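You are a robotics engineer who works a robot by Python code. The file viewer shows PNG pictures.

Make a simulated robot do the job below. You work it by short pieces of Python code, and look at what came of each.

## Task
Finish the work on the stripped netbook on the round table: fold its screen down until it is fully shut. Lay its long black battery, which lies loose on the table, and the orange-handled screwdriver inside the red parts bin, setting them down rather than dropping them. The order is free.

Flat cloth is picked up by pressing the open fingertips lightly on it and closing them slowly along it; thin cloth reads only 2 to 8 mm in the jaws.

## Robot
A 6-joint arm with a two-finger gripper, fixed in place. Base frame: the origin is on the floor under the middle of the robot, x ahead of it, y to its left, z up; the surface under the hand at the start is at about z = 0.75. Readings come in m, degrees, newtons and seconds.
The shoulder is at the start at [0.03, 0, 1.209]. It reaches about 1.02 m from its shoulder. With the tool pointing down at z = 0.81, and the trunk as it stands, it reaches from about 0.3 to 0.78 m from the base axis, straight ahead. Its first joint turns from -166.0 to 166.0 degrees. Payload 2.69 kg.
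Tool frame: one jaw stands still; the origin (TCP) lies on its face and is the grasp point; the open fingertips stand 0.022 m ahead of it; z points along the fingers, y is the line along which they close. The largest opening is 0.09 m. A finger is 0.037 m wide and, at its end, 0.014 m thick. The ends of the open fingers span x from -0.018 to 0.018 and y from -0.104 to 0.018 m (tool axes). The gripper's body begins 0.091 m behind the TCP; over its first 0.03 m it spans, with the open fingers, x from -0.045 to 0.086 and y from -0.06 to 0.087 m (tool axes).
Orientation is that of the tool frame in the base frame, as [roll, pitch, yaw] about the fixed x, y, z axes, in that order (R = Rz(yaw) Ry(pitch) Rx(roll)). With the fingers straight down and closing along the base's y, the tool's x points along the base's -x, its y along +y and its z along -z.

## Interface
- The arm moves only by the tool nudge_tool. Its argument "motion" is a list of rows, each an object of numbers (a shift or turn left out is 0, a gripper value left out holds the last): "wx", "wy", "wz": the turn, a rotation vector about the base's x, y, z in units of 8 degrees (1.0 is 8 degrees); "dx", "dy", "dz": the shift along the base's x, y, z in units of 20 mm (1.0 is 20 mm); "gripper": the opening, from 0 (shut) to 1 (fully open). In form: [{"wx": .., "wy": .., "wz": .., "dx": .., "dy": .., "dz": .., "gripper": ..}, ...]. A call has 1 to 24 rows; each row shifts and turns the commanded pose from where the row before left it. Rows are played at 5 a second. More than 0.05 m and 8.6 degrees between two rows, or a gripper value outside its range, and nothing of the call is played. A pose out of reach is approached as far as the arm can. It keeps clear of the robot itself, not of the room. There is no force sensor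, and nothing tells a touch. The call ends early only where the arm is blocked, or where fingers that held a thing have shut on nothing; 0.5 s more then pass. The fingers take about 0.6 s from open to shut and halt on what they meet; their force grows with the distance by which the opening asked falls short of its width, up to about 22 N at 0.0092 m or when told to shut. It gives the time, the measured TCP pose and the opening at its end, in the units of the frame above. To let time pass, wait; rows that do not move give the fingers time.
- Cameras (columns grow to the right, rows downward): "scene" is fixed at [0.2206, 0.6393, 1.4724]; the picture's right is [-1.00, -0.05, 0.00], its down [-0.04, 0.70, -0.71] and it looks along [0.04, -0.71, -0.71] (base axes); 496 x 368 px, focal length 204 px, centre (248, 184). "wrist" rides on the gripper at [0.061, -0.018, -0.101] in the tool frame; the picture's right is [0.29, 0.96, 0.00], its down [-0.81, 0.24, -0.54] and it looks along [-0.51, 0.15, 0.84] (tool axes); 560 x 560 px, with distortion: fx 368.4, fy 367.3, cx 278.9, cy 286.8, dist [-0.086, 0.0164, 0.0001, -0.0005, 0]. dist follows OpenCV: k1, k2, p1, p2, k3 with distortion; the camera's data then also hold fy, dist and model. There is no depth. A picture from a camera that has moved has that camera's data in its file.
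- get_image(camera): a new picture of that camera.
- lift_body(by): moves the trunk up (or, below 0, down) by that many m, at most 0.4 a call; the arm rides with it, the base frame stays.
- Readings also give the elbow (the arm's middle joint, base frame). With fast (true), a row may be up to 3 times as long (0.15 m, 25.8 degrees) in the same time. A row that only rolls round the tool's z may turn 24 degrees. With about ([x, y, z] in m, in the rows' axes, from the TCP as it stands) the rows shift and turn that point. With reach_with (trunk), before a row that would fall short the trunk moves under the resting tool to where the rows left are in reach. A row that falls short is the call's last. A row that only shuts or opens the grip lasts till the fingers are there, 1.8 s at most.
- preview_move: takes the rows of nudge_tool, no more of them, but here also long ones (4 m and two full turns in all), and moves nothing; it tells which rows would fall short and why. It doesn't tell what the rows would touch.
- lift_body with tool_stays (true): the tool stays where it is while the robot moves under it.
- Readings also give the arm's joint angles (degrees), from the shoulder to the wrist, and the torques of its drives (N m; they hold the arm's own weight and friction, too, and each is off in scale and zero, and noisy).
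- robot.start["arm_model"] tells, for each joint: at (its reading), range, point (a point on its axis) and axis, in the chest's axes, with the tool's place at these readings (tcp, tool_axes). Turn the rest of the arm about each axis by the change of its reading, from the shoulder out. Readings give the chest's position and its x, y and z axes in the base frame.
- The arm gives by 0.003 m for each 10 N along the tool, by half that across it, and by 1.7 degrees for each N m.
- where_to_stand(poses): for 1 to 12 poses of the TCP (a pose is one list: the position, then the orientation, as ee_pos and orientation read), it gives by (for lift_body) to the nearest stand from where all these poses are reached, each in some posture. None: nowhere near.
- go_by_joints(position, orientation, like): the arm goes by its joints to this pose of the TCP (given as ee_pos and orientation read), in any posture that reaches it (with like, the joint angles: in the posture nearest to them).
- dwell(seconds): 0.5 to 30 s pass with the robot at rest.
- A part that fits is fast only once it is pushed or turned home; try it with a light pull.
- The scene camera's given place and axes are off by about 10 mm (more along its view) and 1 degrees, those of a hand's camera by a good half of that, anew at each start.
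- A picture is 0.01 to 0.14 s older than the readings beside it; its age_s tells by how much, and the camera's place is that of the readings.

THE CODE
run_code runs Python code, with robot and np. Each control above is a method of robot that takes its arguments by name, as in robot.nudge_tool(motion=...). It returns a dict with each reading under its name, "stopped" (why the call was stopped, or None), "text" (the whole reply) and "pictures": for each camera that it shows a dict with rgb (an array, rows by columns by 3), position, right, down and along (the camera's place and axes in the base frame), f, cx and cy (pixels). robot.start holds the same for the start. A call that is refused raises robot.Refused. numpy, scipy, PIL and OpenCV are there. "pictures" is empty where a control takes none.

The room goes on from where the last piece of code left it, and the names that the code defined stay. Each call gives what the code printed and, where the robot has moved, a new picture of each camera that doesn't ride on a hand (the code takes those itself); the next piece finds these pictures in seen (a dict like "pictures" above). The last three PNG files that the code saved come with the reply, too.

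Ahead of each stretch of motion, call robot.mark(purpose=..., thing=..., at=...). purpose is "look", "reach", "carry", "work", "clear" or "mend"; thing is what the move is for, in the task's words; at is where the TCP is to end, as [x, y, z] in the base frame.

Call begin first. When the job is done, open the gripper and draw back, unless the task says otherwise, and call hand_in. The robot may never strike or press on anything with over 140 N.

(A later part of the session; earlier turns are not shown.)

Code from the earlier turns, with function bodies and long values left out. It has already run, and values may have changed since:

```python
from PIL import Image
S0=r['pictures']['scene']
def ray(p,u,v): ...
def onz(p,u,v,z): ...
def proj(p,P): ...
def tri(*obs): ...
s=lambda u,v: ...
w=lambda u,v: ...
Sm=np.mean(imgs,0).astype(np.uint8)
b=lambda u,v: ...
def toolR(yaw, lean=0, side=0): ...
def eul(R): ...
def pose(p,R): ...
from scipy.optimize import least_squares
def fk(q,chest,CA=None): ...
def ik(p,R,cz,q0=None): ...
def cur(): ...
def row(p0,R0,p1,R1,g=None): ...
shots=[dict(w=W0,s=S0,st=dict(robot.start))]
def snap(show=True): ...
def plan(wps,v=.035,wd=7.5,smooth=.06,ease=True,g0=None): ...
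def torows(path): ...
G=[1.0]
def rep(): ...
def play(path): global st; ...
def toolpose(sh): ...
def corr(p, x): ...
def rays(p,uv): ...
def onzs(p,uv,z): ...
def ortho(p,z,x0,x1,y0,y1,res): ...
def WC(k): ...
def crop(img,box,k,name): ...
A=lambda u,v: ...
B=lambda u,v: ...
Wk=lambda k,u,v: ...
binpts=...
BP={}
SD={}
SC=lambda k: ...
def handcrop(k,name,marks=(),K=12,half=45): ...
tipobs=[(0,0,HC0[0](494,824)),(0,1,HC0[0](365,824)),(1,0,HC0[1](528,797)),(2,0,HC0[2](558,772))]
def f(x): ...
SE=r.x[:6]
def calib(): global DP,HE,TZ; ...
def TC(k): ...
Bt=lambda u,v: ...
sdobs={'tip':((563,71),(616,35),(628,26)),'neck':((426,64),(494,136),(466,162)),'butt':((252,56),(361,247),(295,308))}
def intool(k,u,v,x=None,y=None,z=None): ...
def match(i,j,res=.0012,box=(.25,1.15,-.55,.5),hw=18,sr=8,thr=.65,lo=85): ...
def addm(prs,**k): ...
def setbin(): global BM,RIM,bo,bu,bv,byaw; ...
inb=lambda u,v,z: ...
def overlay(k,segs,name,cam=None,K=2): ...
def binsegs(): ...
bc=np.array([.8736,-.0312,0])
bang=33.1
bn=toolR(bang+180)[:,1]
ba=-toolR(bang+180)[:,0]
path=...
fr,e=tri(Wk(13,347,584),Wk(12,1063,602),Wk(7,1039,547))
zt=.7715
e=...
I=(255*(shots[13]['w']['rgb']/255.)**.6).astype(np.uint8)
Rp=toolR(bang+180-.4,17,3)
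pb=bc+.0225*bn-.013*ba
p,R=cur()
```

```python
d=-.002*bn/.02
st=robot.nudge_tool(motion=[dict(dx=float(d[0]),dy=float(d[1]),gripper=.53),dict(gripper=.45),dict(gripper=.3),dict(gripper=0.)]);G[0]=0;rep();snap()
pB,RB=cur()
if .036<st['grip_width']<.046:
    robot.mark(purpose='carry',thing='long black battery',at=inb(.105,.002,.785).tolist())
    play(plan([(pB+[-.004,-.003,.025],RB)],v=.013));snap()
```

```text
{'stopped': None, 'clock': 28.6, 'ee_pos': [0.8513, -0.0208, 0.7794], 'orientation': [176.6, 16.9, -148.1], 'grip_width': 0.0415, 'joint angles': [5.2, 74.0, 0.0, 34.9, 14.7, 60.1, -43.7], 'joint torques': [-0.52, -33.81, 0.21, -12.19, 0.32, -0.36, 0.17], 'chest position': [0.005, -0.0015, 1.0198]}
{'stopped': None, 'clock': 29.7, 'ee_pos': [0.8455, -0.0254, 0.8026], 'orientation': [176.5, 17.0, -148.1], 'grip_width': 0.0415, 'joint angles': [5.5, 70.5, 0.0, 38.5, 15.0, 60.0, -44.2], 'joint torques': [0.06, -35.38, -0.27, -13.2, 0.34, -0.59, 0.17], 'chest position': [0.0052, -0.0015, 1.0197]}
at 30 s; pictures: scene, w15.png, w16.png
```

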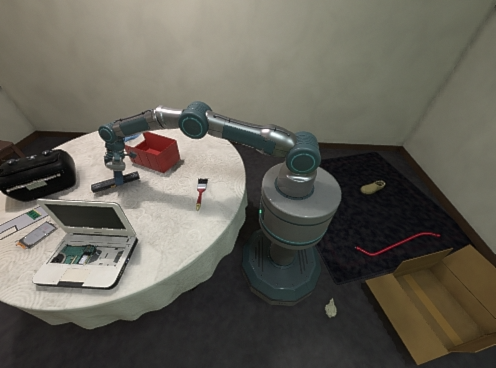

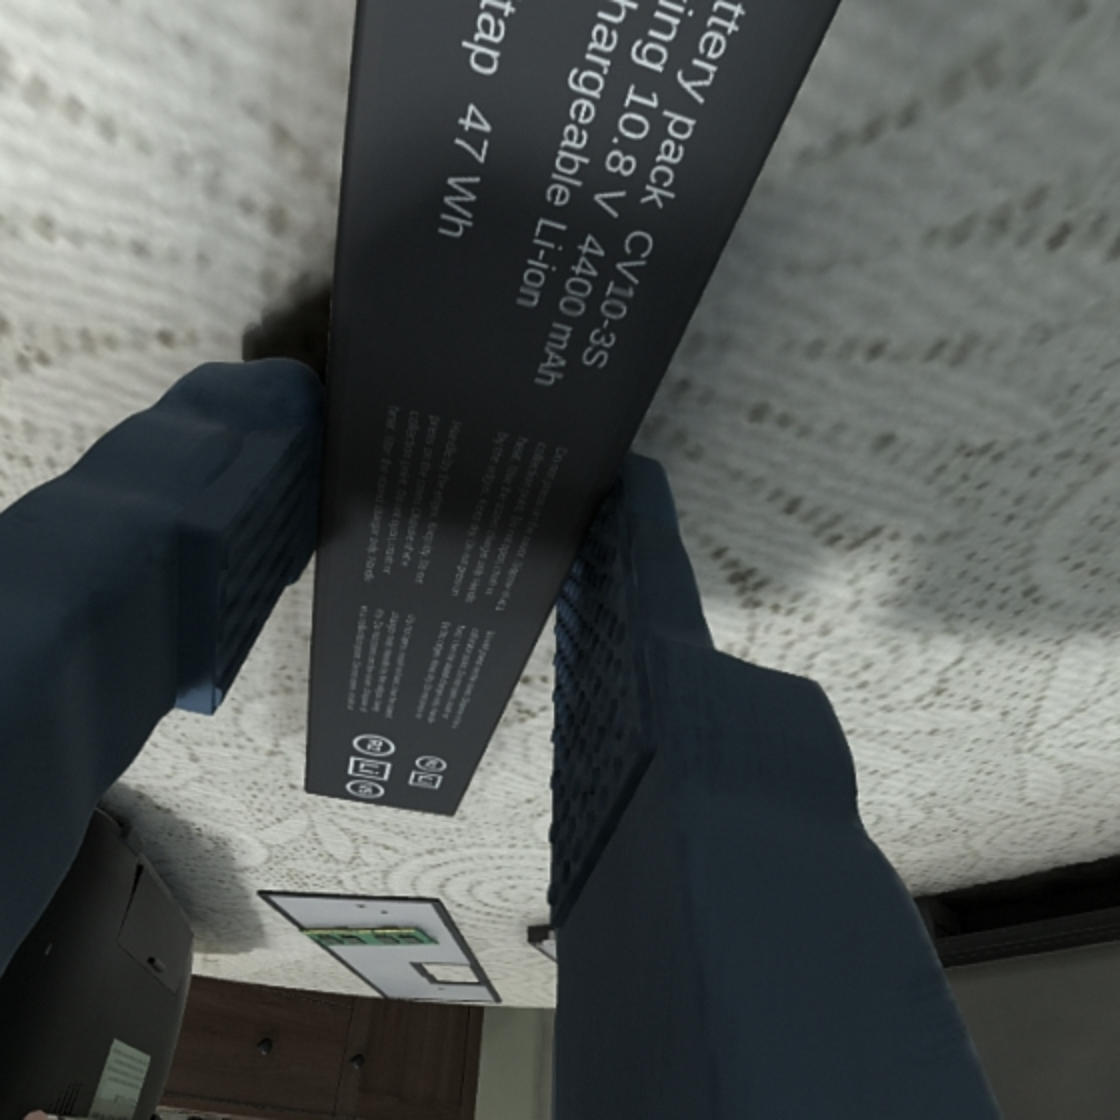

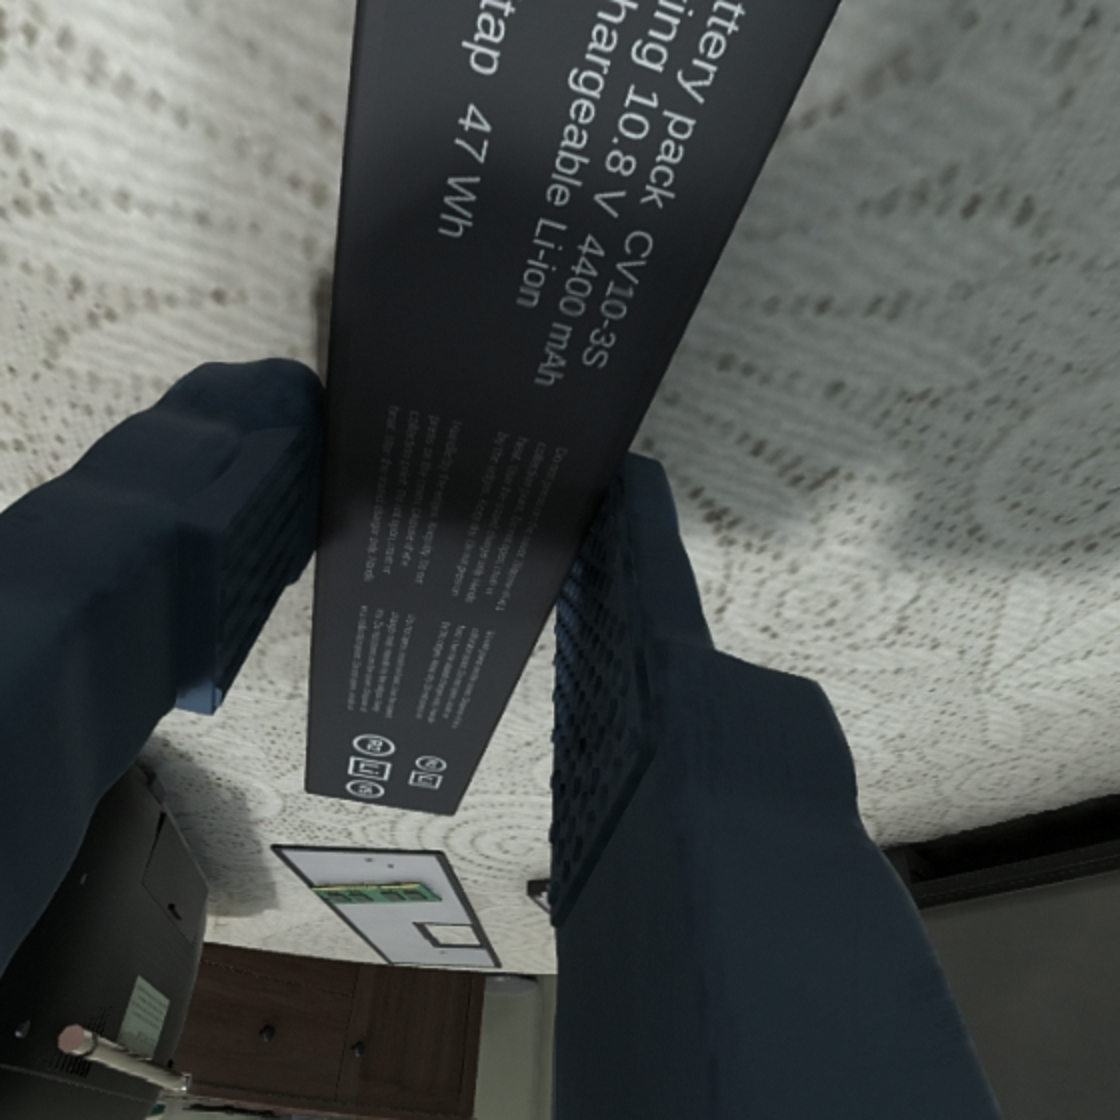

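```python
for n,(a,b_) in binpts.items():
    BP[n],e=tri(A(*a),B(*b_))
setbin()
fR=onz(*Wk(15,306,792),.7715);fL=onz(*Wk(15,454,816),.7715);nR=onz(*Wk(15,357,0),.7715);nL=onz(*Wk(15,840,0),.7715)
da=(fR-nR)/np.linalg.norm(fR-nR)+(fL-nL)/np.linalg.norm(fL-nL);da/=np.linalg.norm(da)
top=np.array([fR,fL,fL-.2*da,fR-.2*da]);BT=(np.r_[top,top-[0,0,.021]]-pB)@RB;print(BT)
def edges(C):
    E=[(i,(i+1)%4) for i in range(4)];E=E+[(i+4,j+4) for i,j in E]+[(i,i+4) for i in range(4)]
    return np.concatenate([np.linspace(C[i],C[j],25) for i,j in E])
def boxp(x,y,z): return edges(np.array([[x[0],y[0],z[0]],[x[1],y[0],z[0]],[x[1],y[1],z[0]],[x[0],y[1],z[0]],[x[0],y[0],z[1]],[x[1],y[0],z[1]],[x[1],y[1],z[1]],[x[0],y[1],z[1]]]))
HAND={'fix':boxp((-.018,.018),(0,.018),(-.09,.022)),'mov':boxp((-.02,.02),(-.061,-.042),(-.12,.02)),'hous':boxp((-.045,.045),(.033,.087),(-.14,-.091)),'cam':boxp((.05,.086),(-.04,0),(-.13,-.091))}
walls={'rear':((0,-.073,.75),(.004,.073,RIM)),'left':((0,.0695,.75),(.231,.0735,RIM)),'right':((0,-.0735,.75),(.231,-.0695,RIM)),'front':((.226,-.073,.75),(.231,.073,.82))}
def clear(p,R,parts):
    o={}
    for k,Pn in parts.items():
        Q=(p+Pn@R.T-bo)@BM
        ds={w_:np.linalg.norm(np.maximum(0,np.maximum(np.array(lo)-Q,Q-np.array(hi))),axis=1).min() for w_,(lo,hi) in walls.items()}
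        m=min(ds,key=ds.get);o[k]=(m,round(float(ds[m]),4))
    return o
parts=dict(HAND,bat=edges(BT))
Rq=toolR(byaw+180,5,5.5)
for u,z in ((.108,.94),(.108,.88),(.108,.83),(.108,.81),(.103,.785)): print(z,clear(inb(u,.003,z),Rq,parts))
print((inb(.108,.003,.81)+BT@Rq.T-bo)@BM)
path=plan([([.825,-.055,.945],toolR(200,15,4)),(inb(.108,.02,.955),toolR(byaw+181,9,5)),(inb(.108,.003,.925),toolR(byaw+180,8,5))],v=.024,wd=6,smooth=.05)
for q,Q,_ in path: print((q-bo)@BM,clear(q,Q,{'bat':parts['bat']}))
print(robot.preview_move(motion=torows(path))['text'])
```

```text
bin [ 0.6551 -0.2016  0.    ] -21.467036582502345 0.2306223022739597 0.8751828436729168
rearR bot [ 0.0011 -0.0692  0.7544]
rearL bot [0.0025 0.0694 0.7535]
rearR top [-0.0004 -0.0734  0.8762]
rearL top [0.0004 0.0734 0.8747]
frontR top [ 0.2305 -0.0733  0.8754]
frontL top [0.2307 0.0733 0.8745]
floor R [ 0.2216 -0.0673  0.7586]
lipR [ 0.2302 -0.0629  0.8193]
kinkR [ 0.2368 -0.0669  0.7784]
cloth [ 0.4184 -0.2281  0.7509]
cloth2 [ 0.4586 -0.0054  0.7514]
[[-0.1063 -0.0414  0.0382]
 [-0.106  -0.0013  0.0404]
 [ 0.0854  0.0004 -0.0177]
 [ 0.0851 -0.0397 -0.02  ]
 [-0.1002 -0.0425  0.0582]
 [-0.0998 -0.0024  0.0605]
 [ 0.0915 -0.0008  0.0024]
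 [ 0.0912 -0.0408  0.0001]]
0.94 {'fix': ('left', 0.0633), 'mov': ('right', 0.0399), 'hous': ('left', 0.1576), 'cam': ('rear', 0.1441), 'bat': ('right', 0.0368)}
0.88 {'fix': ('left', 0.0463), 'mov': ('right', 0.0116), 'hous': ('left', 0.0979), 'cam': ('rear', 0.0844), 'bat': ('rear', 0.013)}
0.83 {'fix': ('left', 0.0463), 'mov': ('right', 0.0068), 'hous': ('left', 0.0481), 'cam': ('rear', 0.0353), 'bat': ('front', 0.0088)}
0.81 {'fix': ('left', 0.0463), 'mov': ('right', 0.0049), 'hous': ('left', 0.0282), 'cam': ('rear', 0.0172), 'bat': ('front', 0.0088)}
0.785 {'fix': ('left', 0.0463), 'mov': ('right', 0.0027), 'hous': ('left', 0.0034), 'cam': ('rear', 0.0044), 'bat': ('rear', 0.008)}
[[ 0.2172 -0.0354  0.7774]
 [ 0.2171  0.0047  0.779 ]
 [ 0.0214  0.0025  0.8202]
 [ 0.0215 -0.0377  0.8186]
 [ 0.2128 -0.0346  0.7569]
 [ 0.2127  0.0055  0.7584]
 [ 0.017   0.0032  0.7996]
 [ 0.0172 -0.0369  0.7981]]
[0.112  0.231  0.8135] {'bat': ('left', 0.0641)}
[0.1108 0.2256 0.8353] {'bat': ('left', 0.0594)}
[0.1095 0.2202 0.8572] {'bat': ('left', 0.0548)}
[0.1082 0.2149 0.879 ] {'bat': ('left', 0.0503)}
[0.107  0.2095 0.9008] {'bat': ('left', 0.046)}
[0.1058 0.2035 0.9219] {'bat': ('left', 0.0457)}
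[0.105  0.1935 0.9382] {'bat': ('left', 0.0493)}
[0.1049 0.1759 0.9453] {'bat': ('left', 0.0482)}
[0.1053 0.1541 0.9475] {'bat': ('left', 0.0474)}
[0.1058 0.1317 0.9487] {'bat': ('left', 0.0466)}
[0.1062 0.1092 0.95  ] {'bat': ('left', 0.0433)}
[0.1067 0.0867 0.9513] {'bat': ('left', 0.0355)}
[0.1071 0.0643 0.9525] {'bat': ('left', 0.0354)}
[0.1075 0.0423 0.9529] {'bat': ('left', 0.0377)}
[0.1079 0.0231 0.948 ] {'bat': ('left', 0.0497)}
[0.108 0.009 0.934] {'bat': ('right', 0.0426)}
[0.108 0.003 0.925] {'bat': ('right', 0.034)}
every row is in reach
at 30 s; pictures: scene
```

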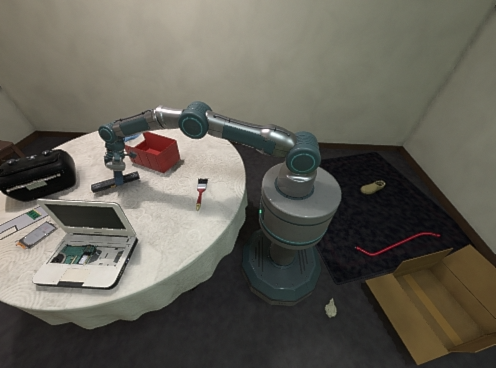

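```python
robot.mark(purpose='carry',thing='long black battery',at=inb(.105,.003,.785).tolist())
play(path);snap(False);print((cur()[0]-bo)@BM)
overlay(-1,binsegs(),'a.png');crop(shots[-1]['s']['rgb'],(100,80,200,185),10,'b.png')
```

```text
{'stopped': None, 'clock': 34.3, 'ee_pos': [0.7581, -0.2375, 0.9253], 'orientation': [175.3, 8.1, 158.2], 'grip_width': 0.0415, 'joint angles': [19.4, 54.8, 0.0, 50.2, 4.8, 66.6, 0.4], 'joint torques': [-0.19, -32.81, -0.08, -12.26, 0.0, -0.43, 0.23], 'chest position': [0.0044, -0.0003, 1.0195]}
[0.109  0.0043 0.9253]
at 34 s; pictures: scene, a.png, b.png
```

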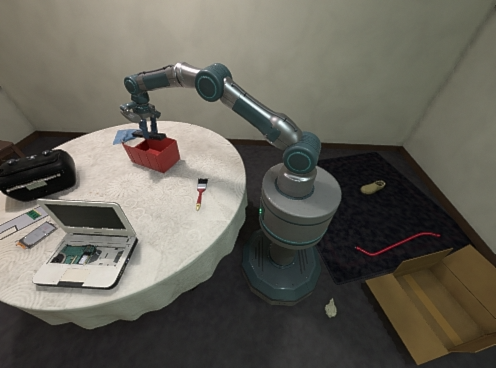

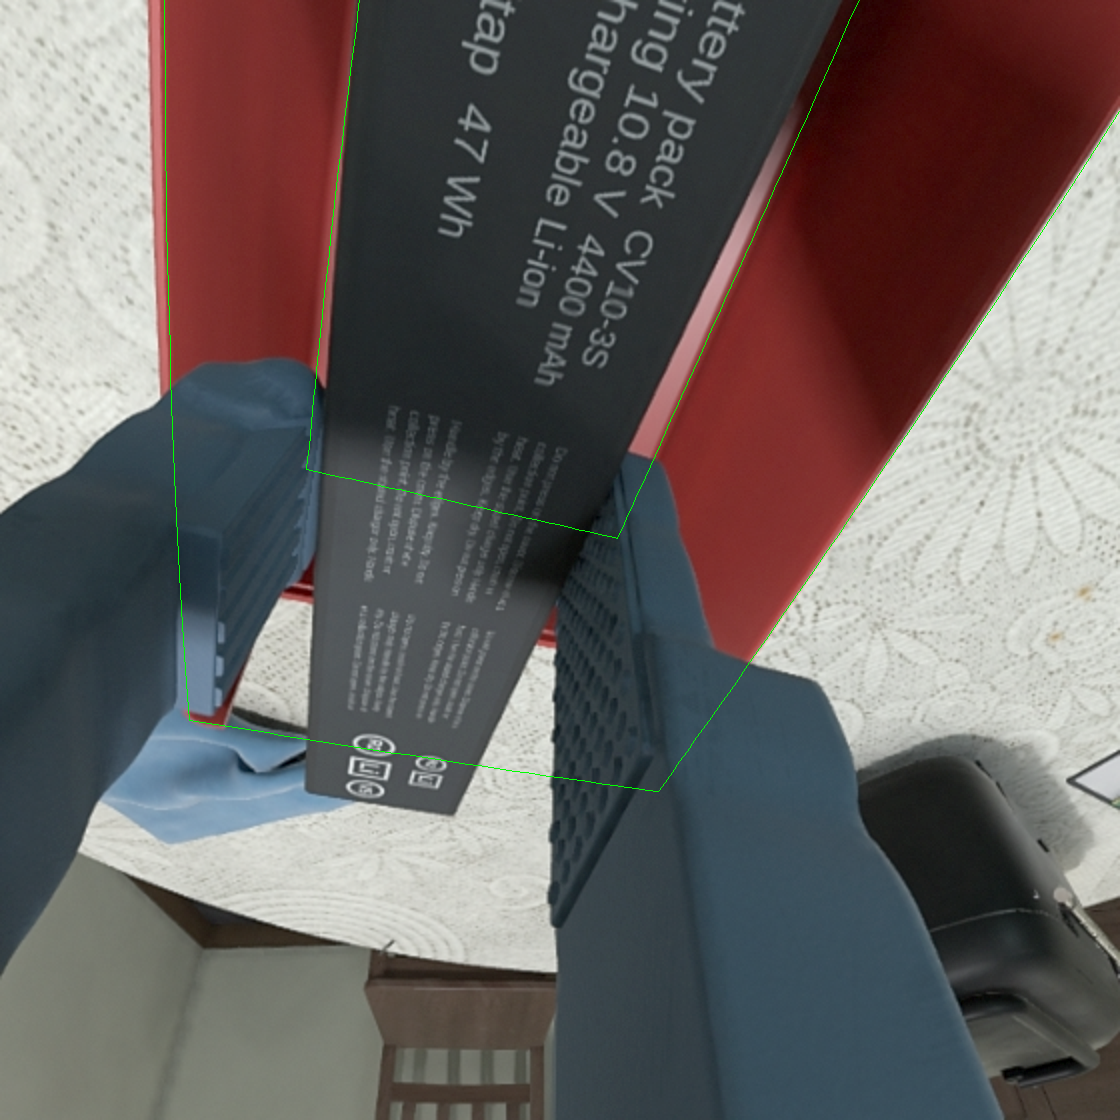

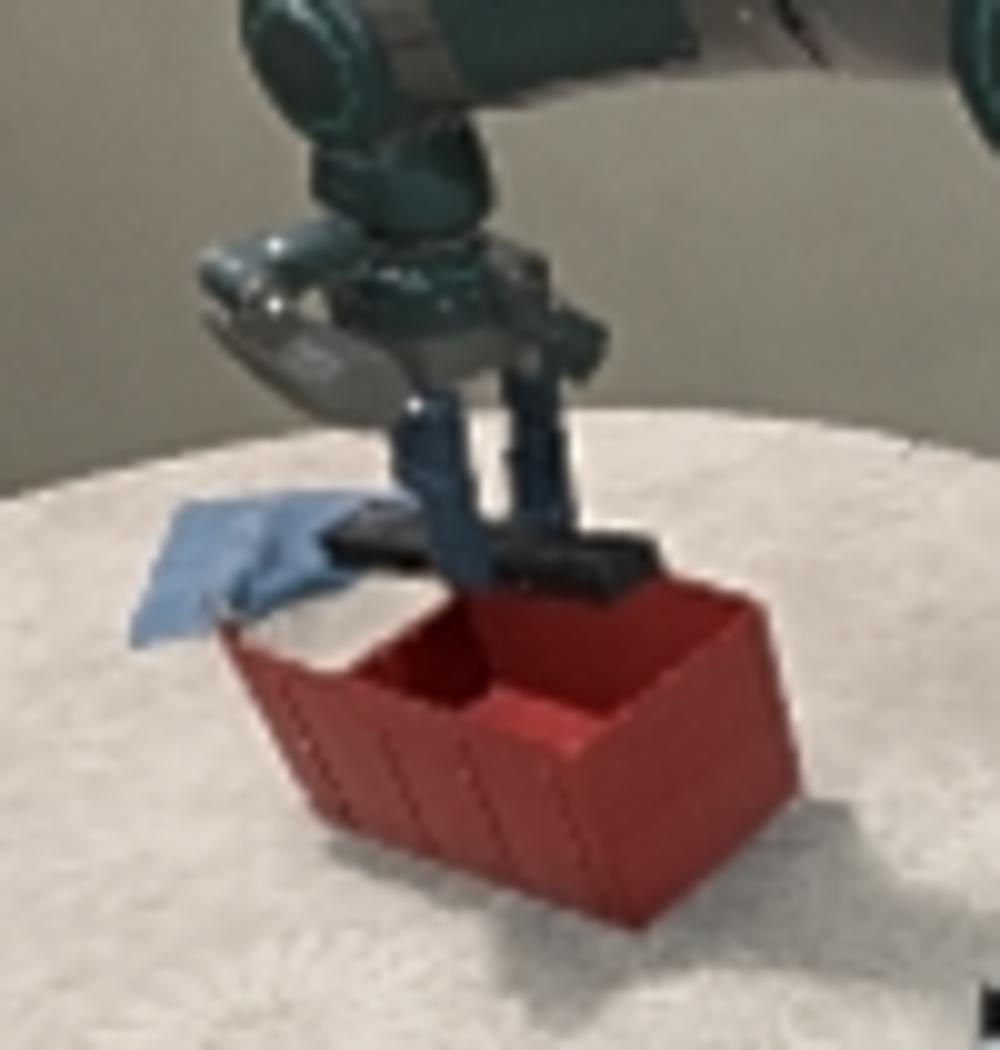

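```python
Rq=toolR(byaw+180,5,5.5)
play(plan([(inb(.108,.0025,.811),Rq)],v=.016));snap(False);print((cur()[0]-bo)@BM)
overlay(-1,binsegs(),'a.png');print(clear(*cur(),parts))
```

```text
{'stopped': None, 'clock': 36.7, 'ee_pos': [0.7552, -0.2391, 0.8114], 'orientation': [174.4, 4.9, 157.8], 'grip_width': 0.0415, 'joint angles': [20.0, 63.1, 0.0, 50.9, 6.2, 60.7, -0.9], 'joint torques': [0.17, -33.8, -0.12, -12.39, 0.09, -0.3, 0.14], 'chest position': [0.0045, -0.0004, 1.0195]}
[0.1068 0.0018 0.8114]
{'fix': ('left', 0.0475), 'mov': ('right', 0.0038), 'hous': ('left', 0.0299), 'cam': ('rear', 0.0178), 'bat': ('front', 0.0101)}
at 37 s; pictures: scene, a.png
```

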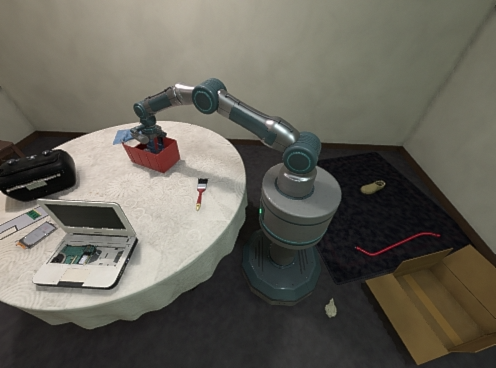

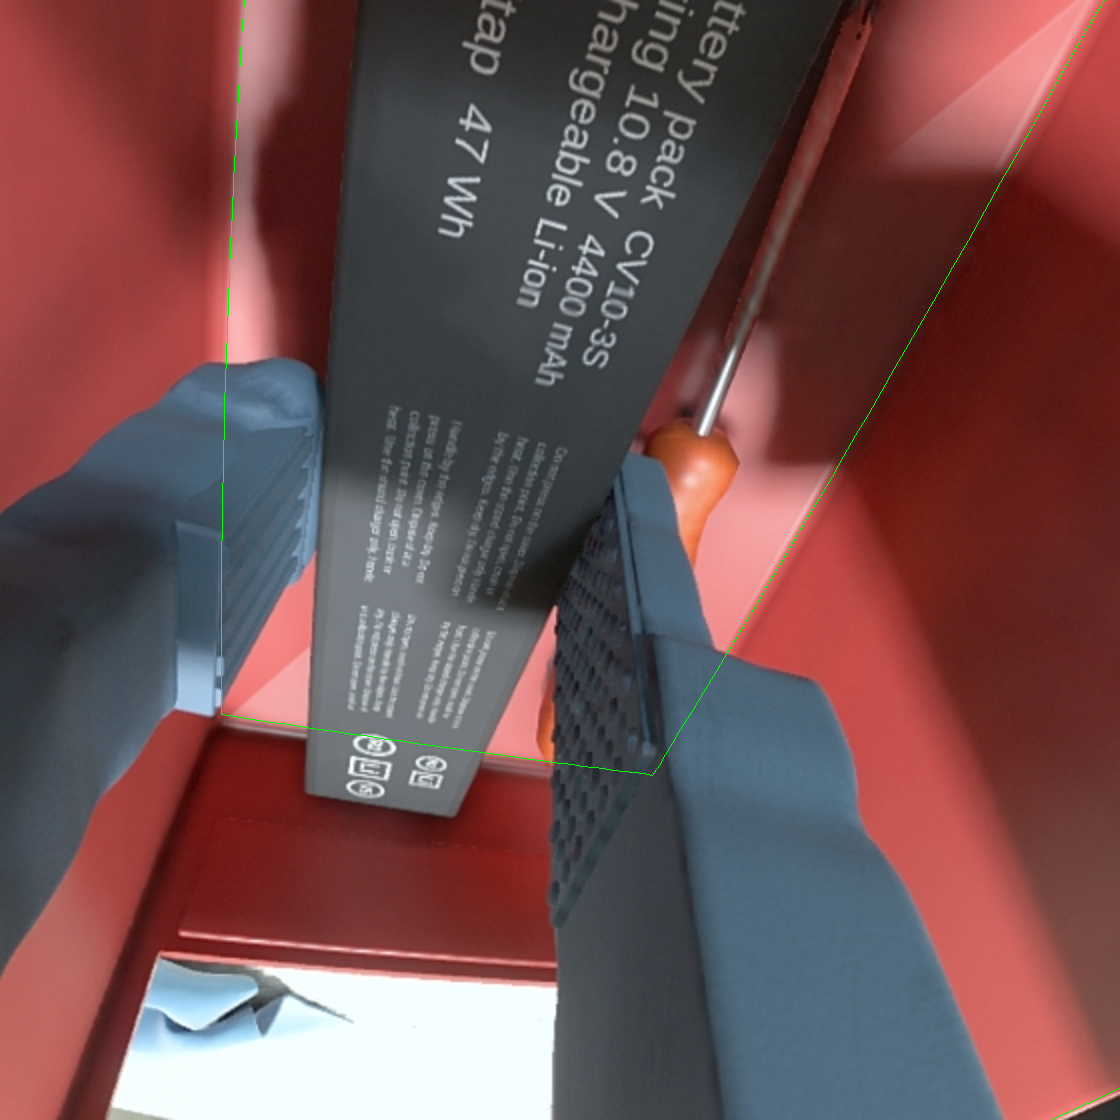

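```python
play(plan([(inb(.1045,.0025,.7885),toolR(byaw+180,4.5,5))],v=.004));snap(False);print((cur()[0]-bo)@BM)
overlay(-1,binsegs(),'a.png');print(clear(*cur(),HAND))
```

```text
{'stopped': None, 'clock': 38.6, 'ee_pos': [0.7552, -0.2377, 0.7894], 'orientation': [175.1, 5.3, 157.8], 'grip_width': 0.0415, 'joint angles': [19.6, 64.2, 0.0, 52.3, 5.5, 57.8, -0.4], 'joint torques': [-0.28, -32.8, -0.1, -10.51, 0.17, -0.17, 0.15], 'chest position': [0.0041, -0.0002, 1.0195]}
[0.1063 0.0031 0.7894]
{'fix': ('left', 0.0464), 'mov': ('right', 0.004), 'hous': ('left', 0.0066), 'cam': ('rear', 0.0074)}
at 39 s; pictures: scene, a.png
```

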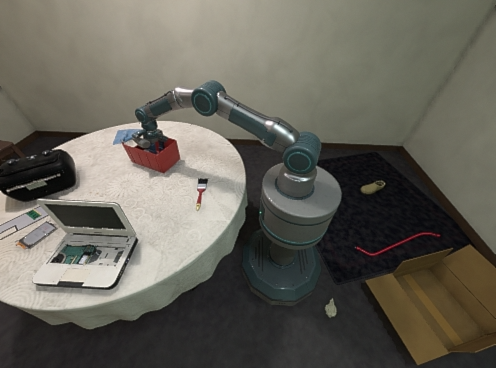

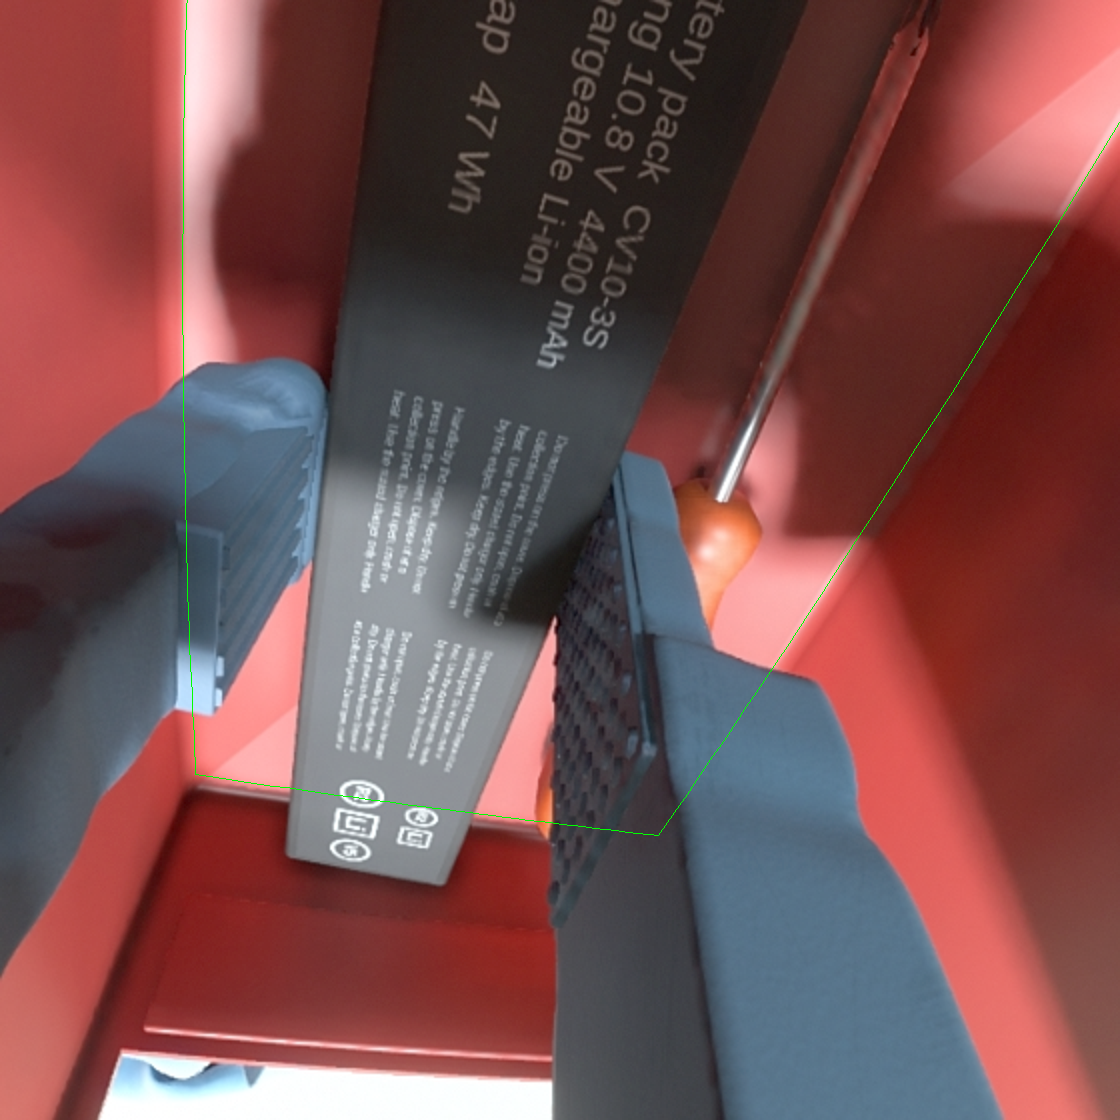

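```python
def bath(k,Ra,Rb_,La,Lb):
    # planes through the two long top edges
    o,d1=ray(*Wk(k,*Ra));_,d2=ray(*Wk(k,*Rb_));_,d3=ray(*Wk(k,*La));_,d4=ray(*Wk(k,*Lb))
    n1=np.cross(d1,d2);n2=np.cross(d3,d4);a=np.cross(n1,n2);a/=np.linalg.norm(a);a*=np.sign(a@bu)
    print('axis',a@BM,np.degrees(np.arcsin(a[2])))
    for z in (.773,.776,.779):
        print(z,(onz(*Wk(k,*Rb_),z)-bo)@BM,np.linalg.norm(onz(*Wk(k,*Rb_),z)-onz(*Wk(k,*Lb),z)))
bath(-1,(384,0),(286,856),(806,0),(446,886))
bath(15,(357,0),(306,792),(840,0),(454,816))
```

```text
axis [ 0.9995 -0.0038 -0.0317] -1.8149677590869235
0.773 [ 0.225  -0.0388  0.773 ] 0.043701088052954404
0.776 [ 0.2195 -0.0384  0.776 ] 0.04242134225477447
0.779 [ 0.2141 -0.038   0.779 ] 0.04114159645659433
axis [ 0.5894  0.8078 -0.0056] -0.32016801916383625
0.773 [0.2129 0.305  0.773 ] 0.039391378292025436
0.776 [0.208  0.2993 0.776 ] 0.037854182683791406
0.779 [0.203  0.2936 0.779 ] 0.036316987075557305
at 39 s; pictures: none, as the robot has not moved
```

```python
d=-.001*bu/.02
st=robot.nudge_tool(motion=[dict(dz=-.09,dx=float(d[0]),dy=float(d[1])),dict(dz=-.06)]);rep();snap(False)
robot.mark(purpose='clear',thing='long black battery',at=inb(.11,.006,.93).tolist())
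st=robot.nudge_tool(motion=[dict(gripper=.42),dict(gripper=.48),dict(gripper=.535)]);G[0]=.535;rep();snap(False)
overlay(-1,binsegs(),'a.png');print((cur()[0]-bo)@BM)
```

```text
{'stopped': None, 'clock': 39.3, 'ee_pos': [0.7532, -0.2372, 0.7876], 'orientation': [175.1, 5.3, 158.1], 'grip_width': 0.0415, 'joint angles': [19.6, 64.0, 0.0, 53.2, 5.6, 57.1, -0.7], 'joint torques': [0.19, -31.07, -0.33, -10.15, 0.17, 0.1, 0.23], 'chest position': [0.0042, -0.0002, 1.0195]}
{'stopped': None, 'clock': 40.3, 'ee_pos': [0.752, -0.2366, 0.786], 'orientation': [174.7, 4.6, 157.8], 'grip_width': 0.0484, 'joint angles': [19.8, 64.6, 0.0, 52.1, 6.0, 58.4, -0.9], 'joint torques': [0.25, -31.71, -0.21, -11.13, -0.11, -0.24, 0.21], 'chest position': [0.0042, -0.0002, 1.0195]}
[0.1029 0.0029 0.786 ]
at 40 s; pictures: scene, a.png
```

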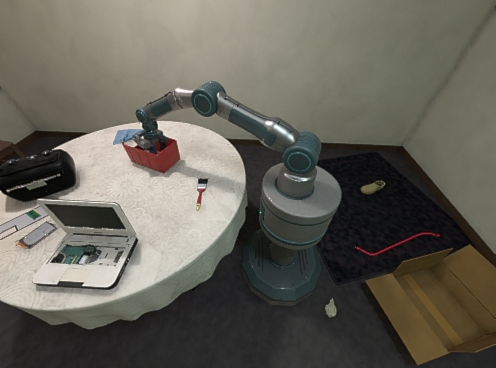

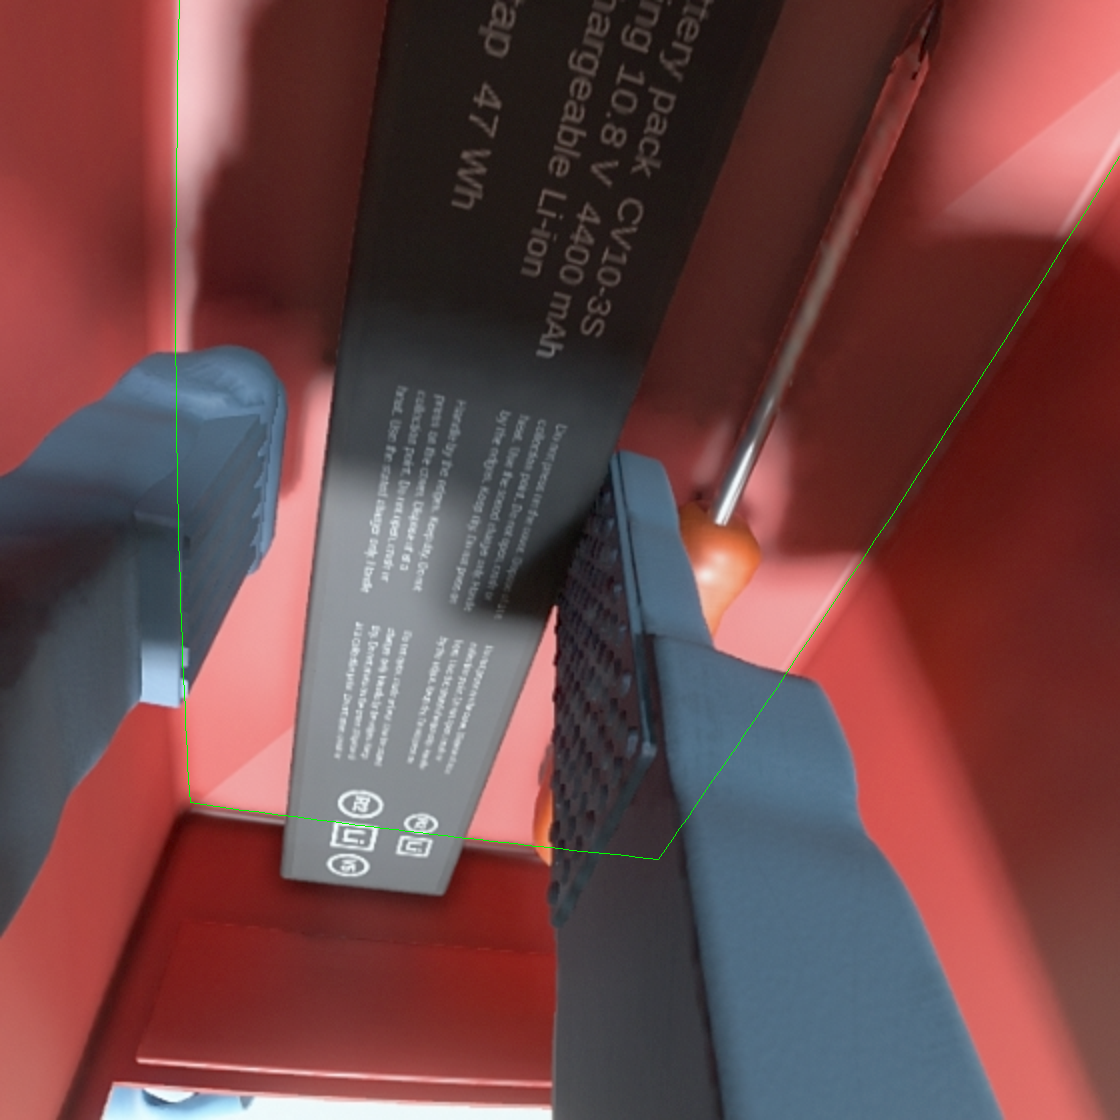

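```python
g=lambda I,e=.7:(255*(I/255.)**e).astype(np.uint8)
a=Image.fromarray(g(shots[1]['w']['rgb'])).crop((430,190,560,470)).resize((520,1120),Image.BICUBIC)
b2=Image.fromarray(g(shots[2]['w']['rgb'])).crop((450,240,560,520)).resize((440,1120),Image.BICUBIC)
Image.fromarray(np.hstack([a,b2])).save('a.png')
crop(g(shots[0]['w']['rgb']),(170,270,430,500),5,'b.png')
crop(Sm,(0,185,150,305),9,'c.png')
for n,o in [('pA',[(13,291,744),(14,253,891),(0,355,870),(7,1033,706)]),('pB',[(13,454,749),(14,436,899),(0,409,847)])]:
    print(n,*tri(*[Wk(*k) for k in o]))
```

```text
pA [1.1334 0.0815 0.7516] [0.0004, 0.002, 0.0019, 0.0002]
pB [1.0672 0.1354 0.7513] [0.0011, 0.0007, 0.0004]
at 40 s; pictures: a.png, b.png, c.png
```

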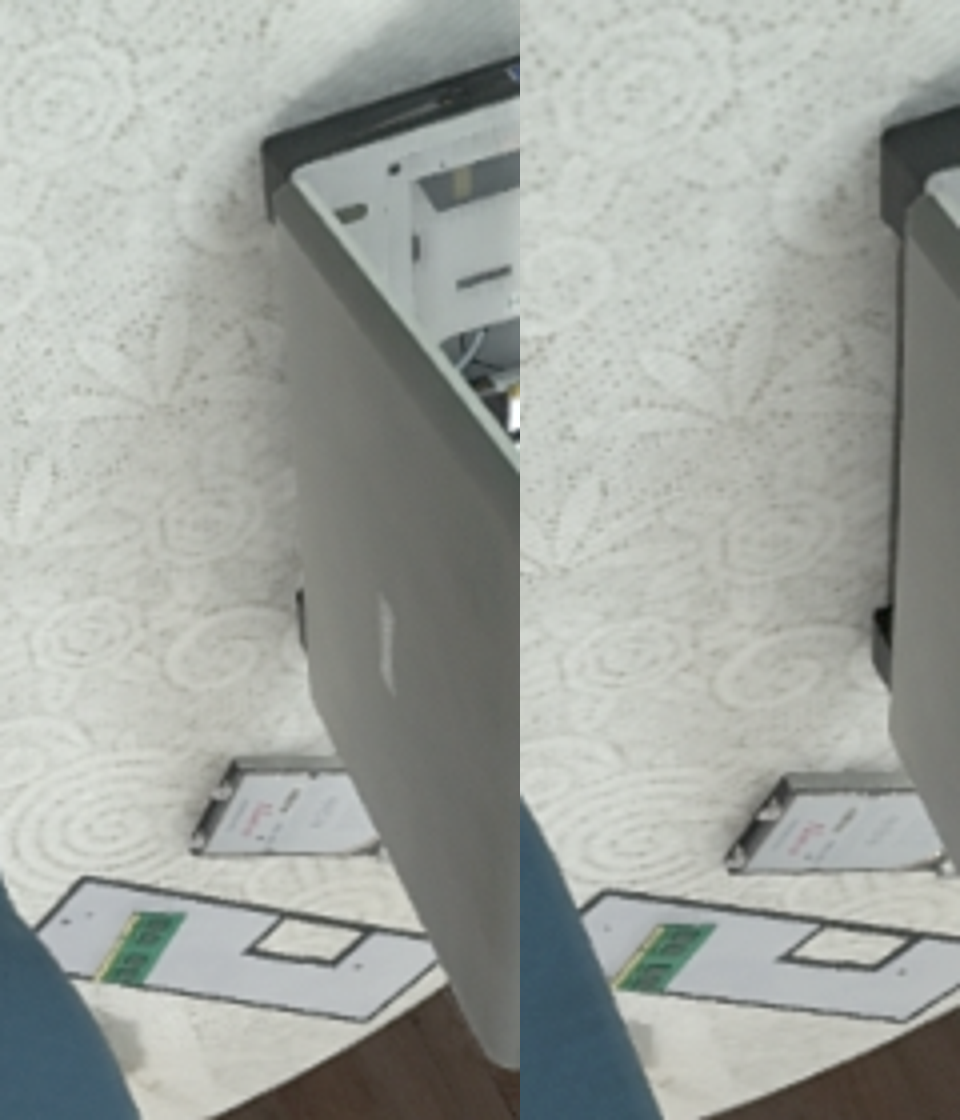

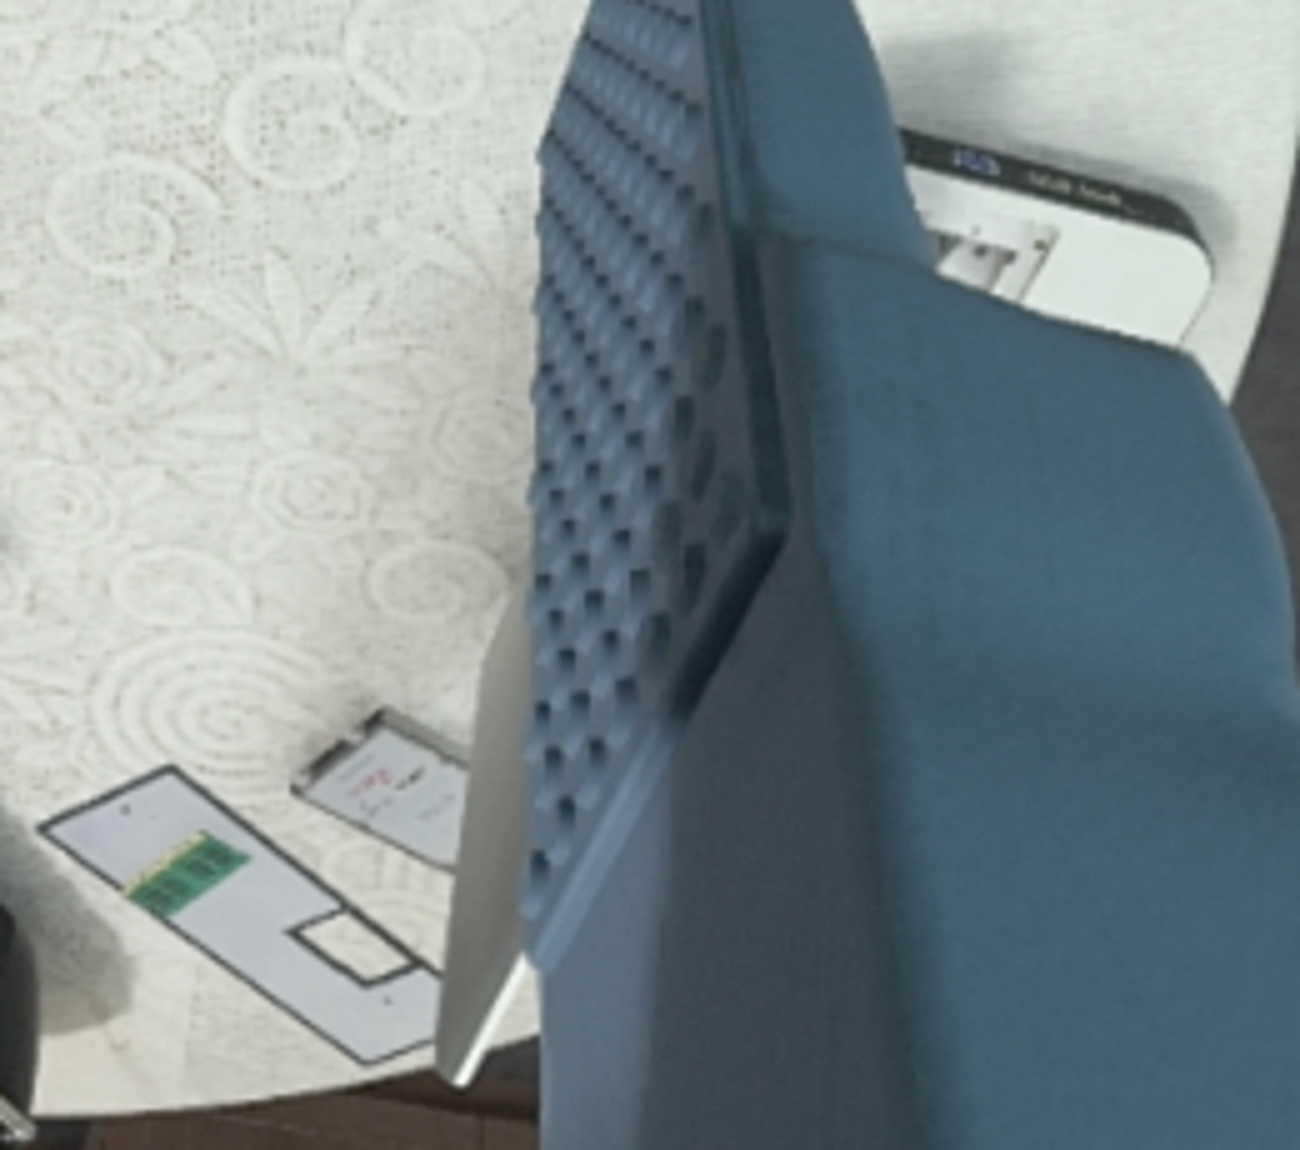

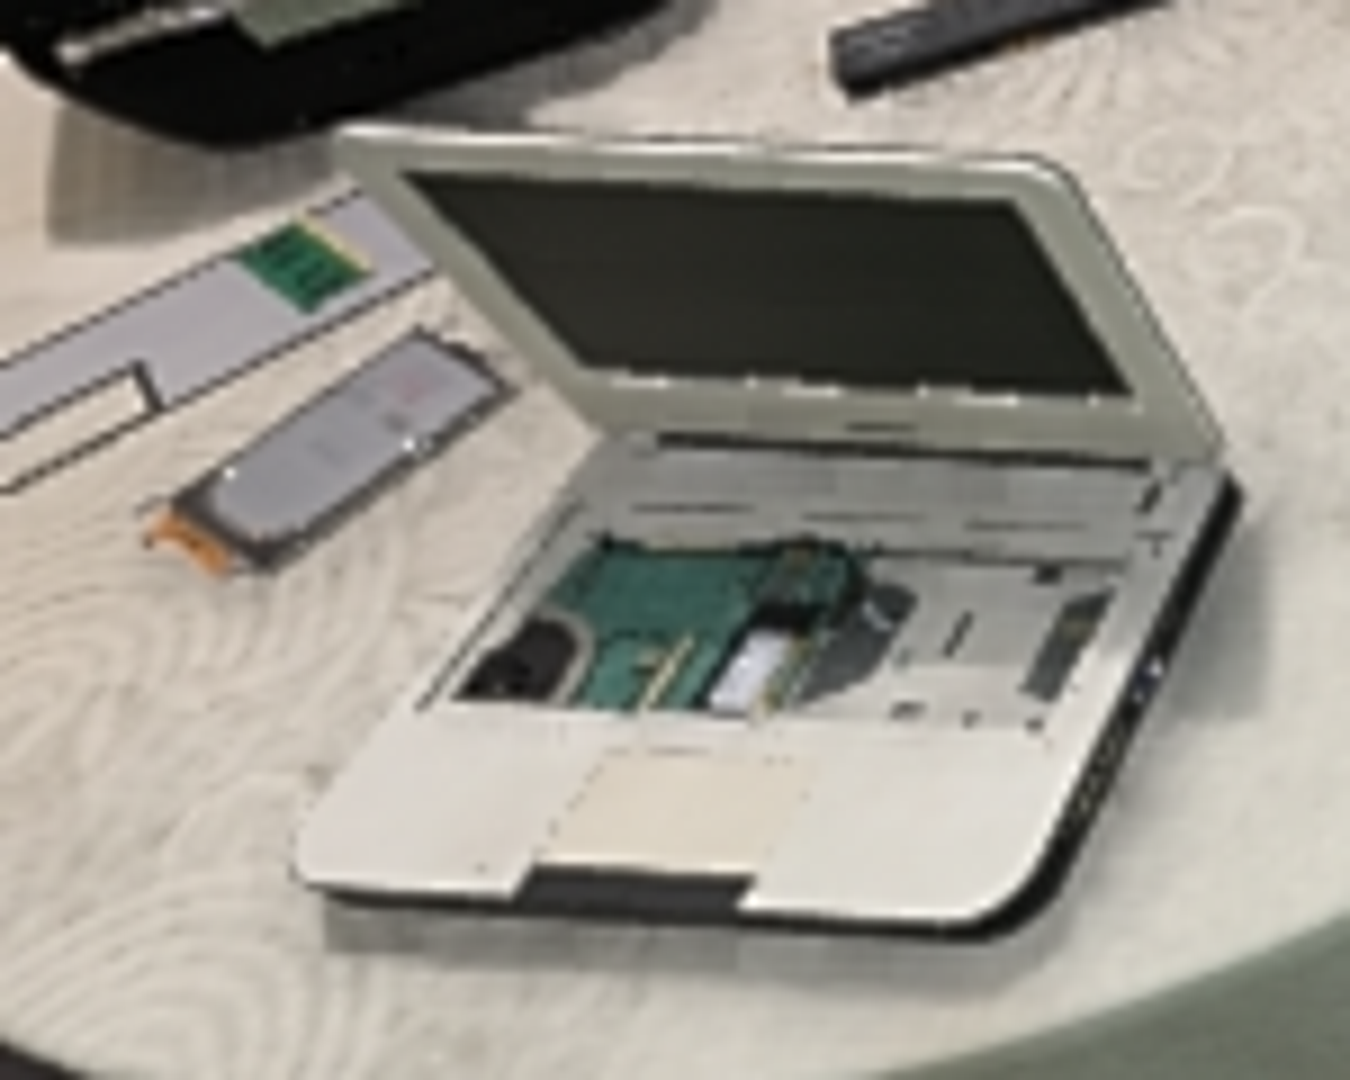

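```python
C=lambda u,v:(u/9-.5,v/9+185-.5)
A1=lambda u,v:(WC(1),u/4+430-.5,v/4+190-.5)
A2=lambda u,v:(WC(2),(u-520)/4+450-.5,v/4+240-.5)
A0=lambda u,v:(WC(0),u/5+170-.5,v/5+270-.5)
for n,o in sdobs.items(): SD[n],e=tri(*[Wk(k,*o[k]) for k in range(3)])
ramA,e1=tri(A1(135,912),A2(662,924),A0(205,833));ramB,e2=tri(A1(188,913),A2(716,926),A0(251,856));ramC,e3=tri(A1(149,987),A2(667,993),A0(167,917))
rc,e4=tri(A1(261,142),A2(881,135));tc,e5=tri(A1(291,176),A2(924,186));print(ramA,ramB,ramC,rc,tc,e1,e2,e3,e4,e5)
print('lid far bottom',tri(A1(311,698),A2(889,735),A0(484,655)),'lid far top',tri(A1(495,1062),A0(440,1072)))
cp=[(SD['tip'],s(1131,551)[1:]),(SD['butt'],s(1112,408)[1:]),(SD['neck'],s(1122,486)[1:]),(BP['rearL top'],b(685,488)[1:]),(BP['rearR top'],b(912,300)[1:]),(BP['frontR top'],b(508,182)[1:]),(BP['rearL bot'],b(770,694)[1:]),(BP['rearR bot'],b(960,528)[1:]),(BP['cloth2'],b(155,358)[1:]),
(ramB,C(308,314)),(ramC,C(236,260)),(rc,C(1244,494))]
X=np.array([p[0] for p in cp]);U=np.array([p[1] for p in cp])
def f(x):
    c=corr(S0,x[:6]);r=[((proj(c,X)-U)/.5).ravel()]
    for k,e,uv in tipobs:
        p,R=toolpose(shots[k]);r.append((proj(c,p+R@[[.0155,-.0155][e],.002,.022])[0]-uv)/.5)
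    return np.r_[np.concatenate(r),x[:3]/.012,x[3:6]/.018]
r=least_squares(f,SE);SE=r.x;print(SE,r.fun.round(1))
for n,uv in [('rear near',(1222,465)),('rear far',(606,430)),('front1',(340,886)),('front2',(950,921)),('near1',(1060,835)),('far1',(312,835)),('near2',(1150,630)),('far2',(470,620))]:
    print(n,onz(SC(0),*C(*uv),.773))
for uv in [(1213,275),(1182,342),(910,168),(1160,224)]: print(onz(*A0(*uv),.772))
def onx(c,u,v,x):
    o,d=ray(c,u,v);return o+d*(x-o[0])/d[0]
for uv in [(1224,446),(1075,190),(1150,310)]: print(onx(SC(0),*C(*uv),tc[0]))
for uv in [(291,181),(520,470),(275,215),(520,545)]: print(onx(*A1(*uv),tc[0]))
print(tri((SC(0),*C(338,130)),A0(458,1085)))
```

```text
[1.1096 0.1578 0.7524] [1.1143 0.1821 0.7568] [1.1706 0.1542 0.7609] [0.6497 0.2487 0.7553] [0.6508 0.2485 0.7784] [0.0009, 0.0003, 0.0005] [0.001, 0.0005, 0.0005] [0.0021, 0.0011, 0.002] [0.0003, 0.0003] [0.0004, 0.0004]
lid far bottom (array([0.9039, 0.2365, 0.7944]), [0.002, 0.0007, 0.0014]) lid far top (array([0.9219, 0.2333, 0.9532]), [0.0003, 0.0003])
[ 0.0036 -0.0075 -0.0046 -0.0068  0.0211 -0.0056] [ 0.2  0.9  0.1  0.6  0.   0.4 -1.2 -0.5 -0.  -0.2 -0.2 -0.2 -1.   1.4
  0.6 -0.7 -1.3  0.2  1.3  0.2  0.2 -1.1  0.7  0.3 -0.3 -0.8  0.  -1.6
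  0.2  1.  -0.   0.8  0.3 -0.6 -0.4 -0.4  1.2 -0.3]
rear near [0.6558 0.2447 0.773 ]
rear far [0.9255 0.2425 0.773 ]
front1 [0.8964 0.4285 0.773 ]
front2 [0.6734 0.4292 0.773 ]
near1 [0.6492 0.3981 0.773 ]
far1 [0.9199 0.4119 0.773 ]
near2 [0.6525 0.3187 0.773 ]
far2 [0.9219 0.3288 0.773 ]
[0.664  0.4328 0.772 ]
[0.6946 0.4366 0.772 ]
[0.6527 0.3133 0.772 ]
[0.6493 0.4046 0.772 ]
[0.6508 0.243  0.786 ]
[0.6508 0.2323 0.9451]
[0.6508 0.235  0.8735]
[0.6508 0.2477 0.7809]
[0.6508 0.2396 0.9309]
[0.6508 0.2356 0.7962]
[0.6508 0.2269 0.9543]
(array([0.908 , 0.2363, 0.9648]), [0.0006, 0.0006])
at 40 s; pictures: none, as the robot has not moved
```

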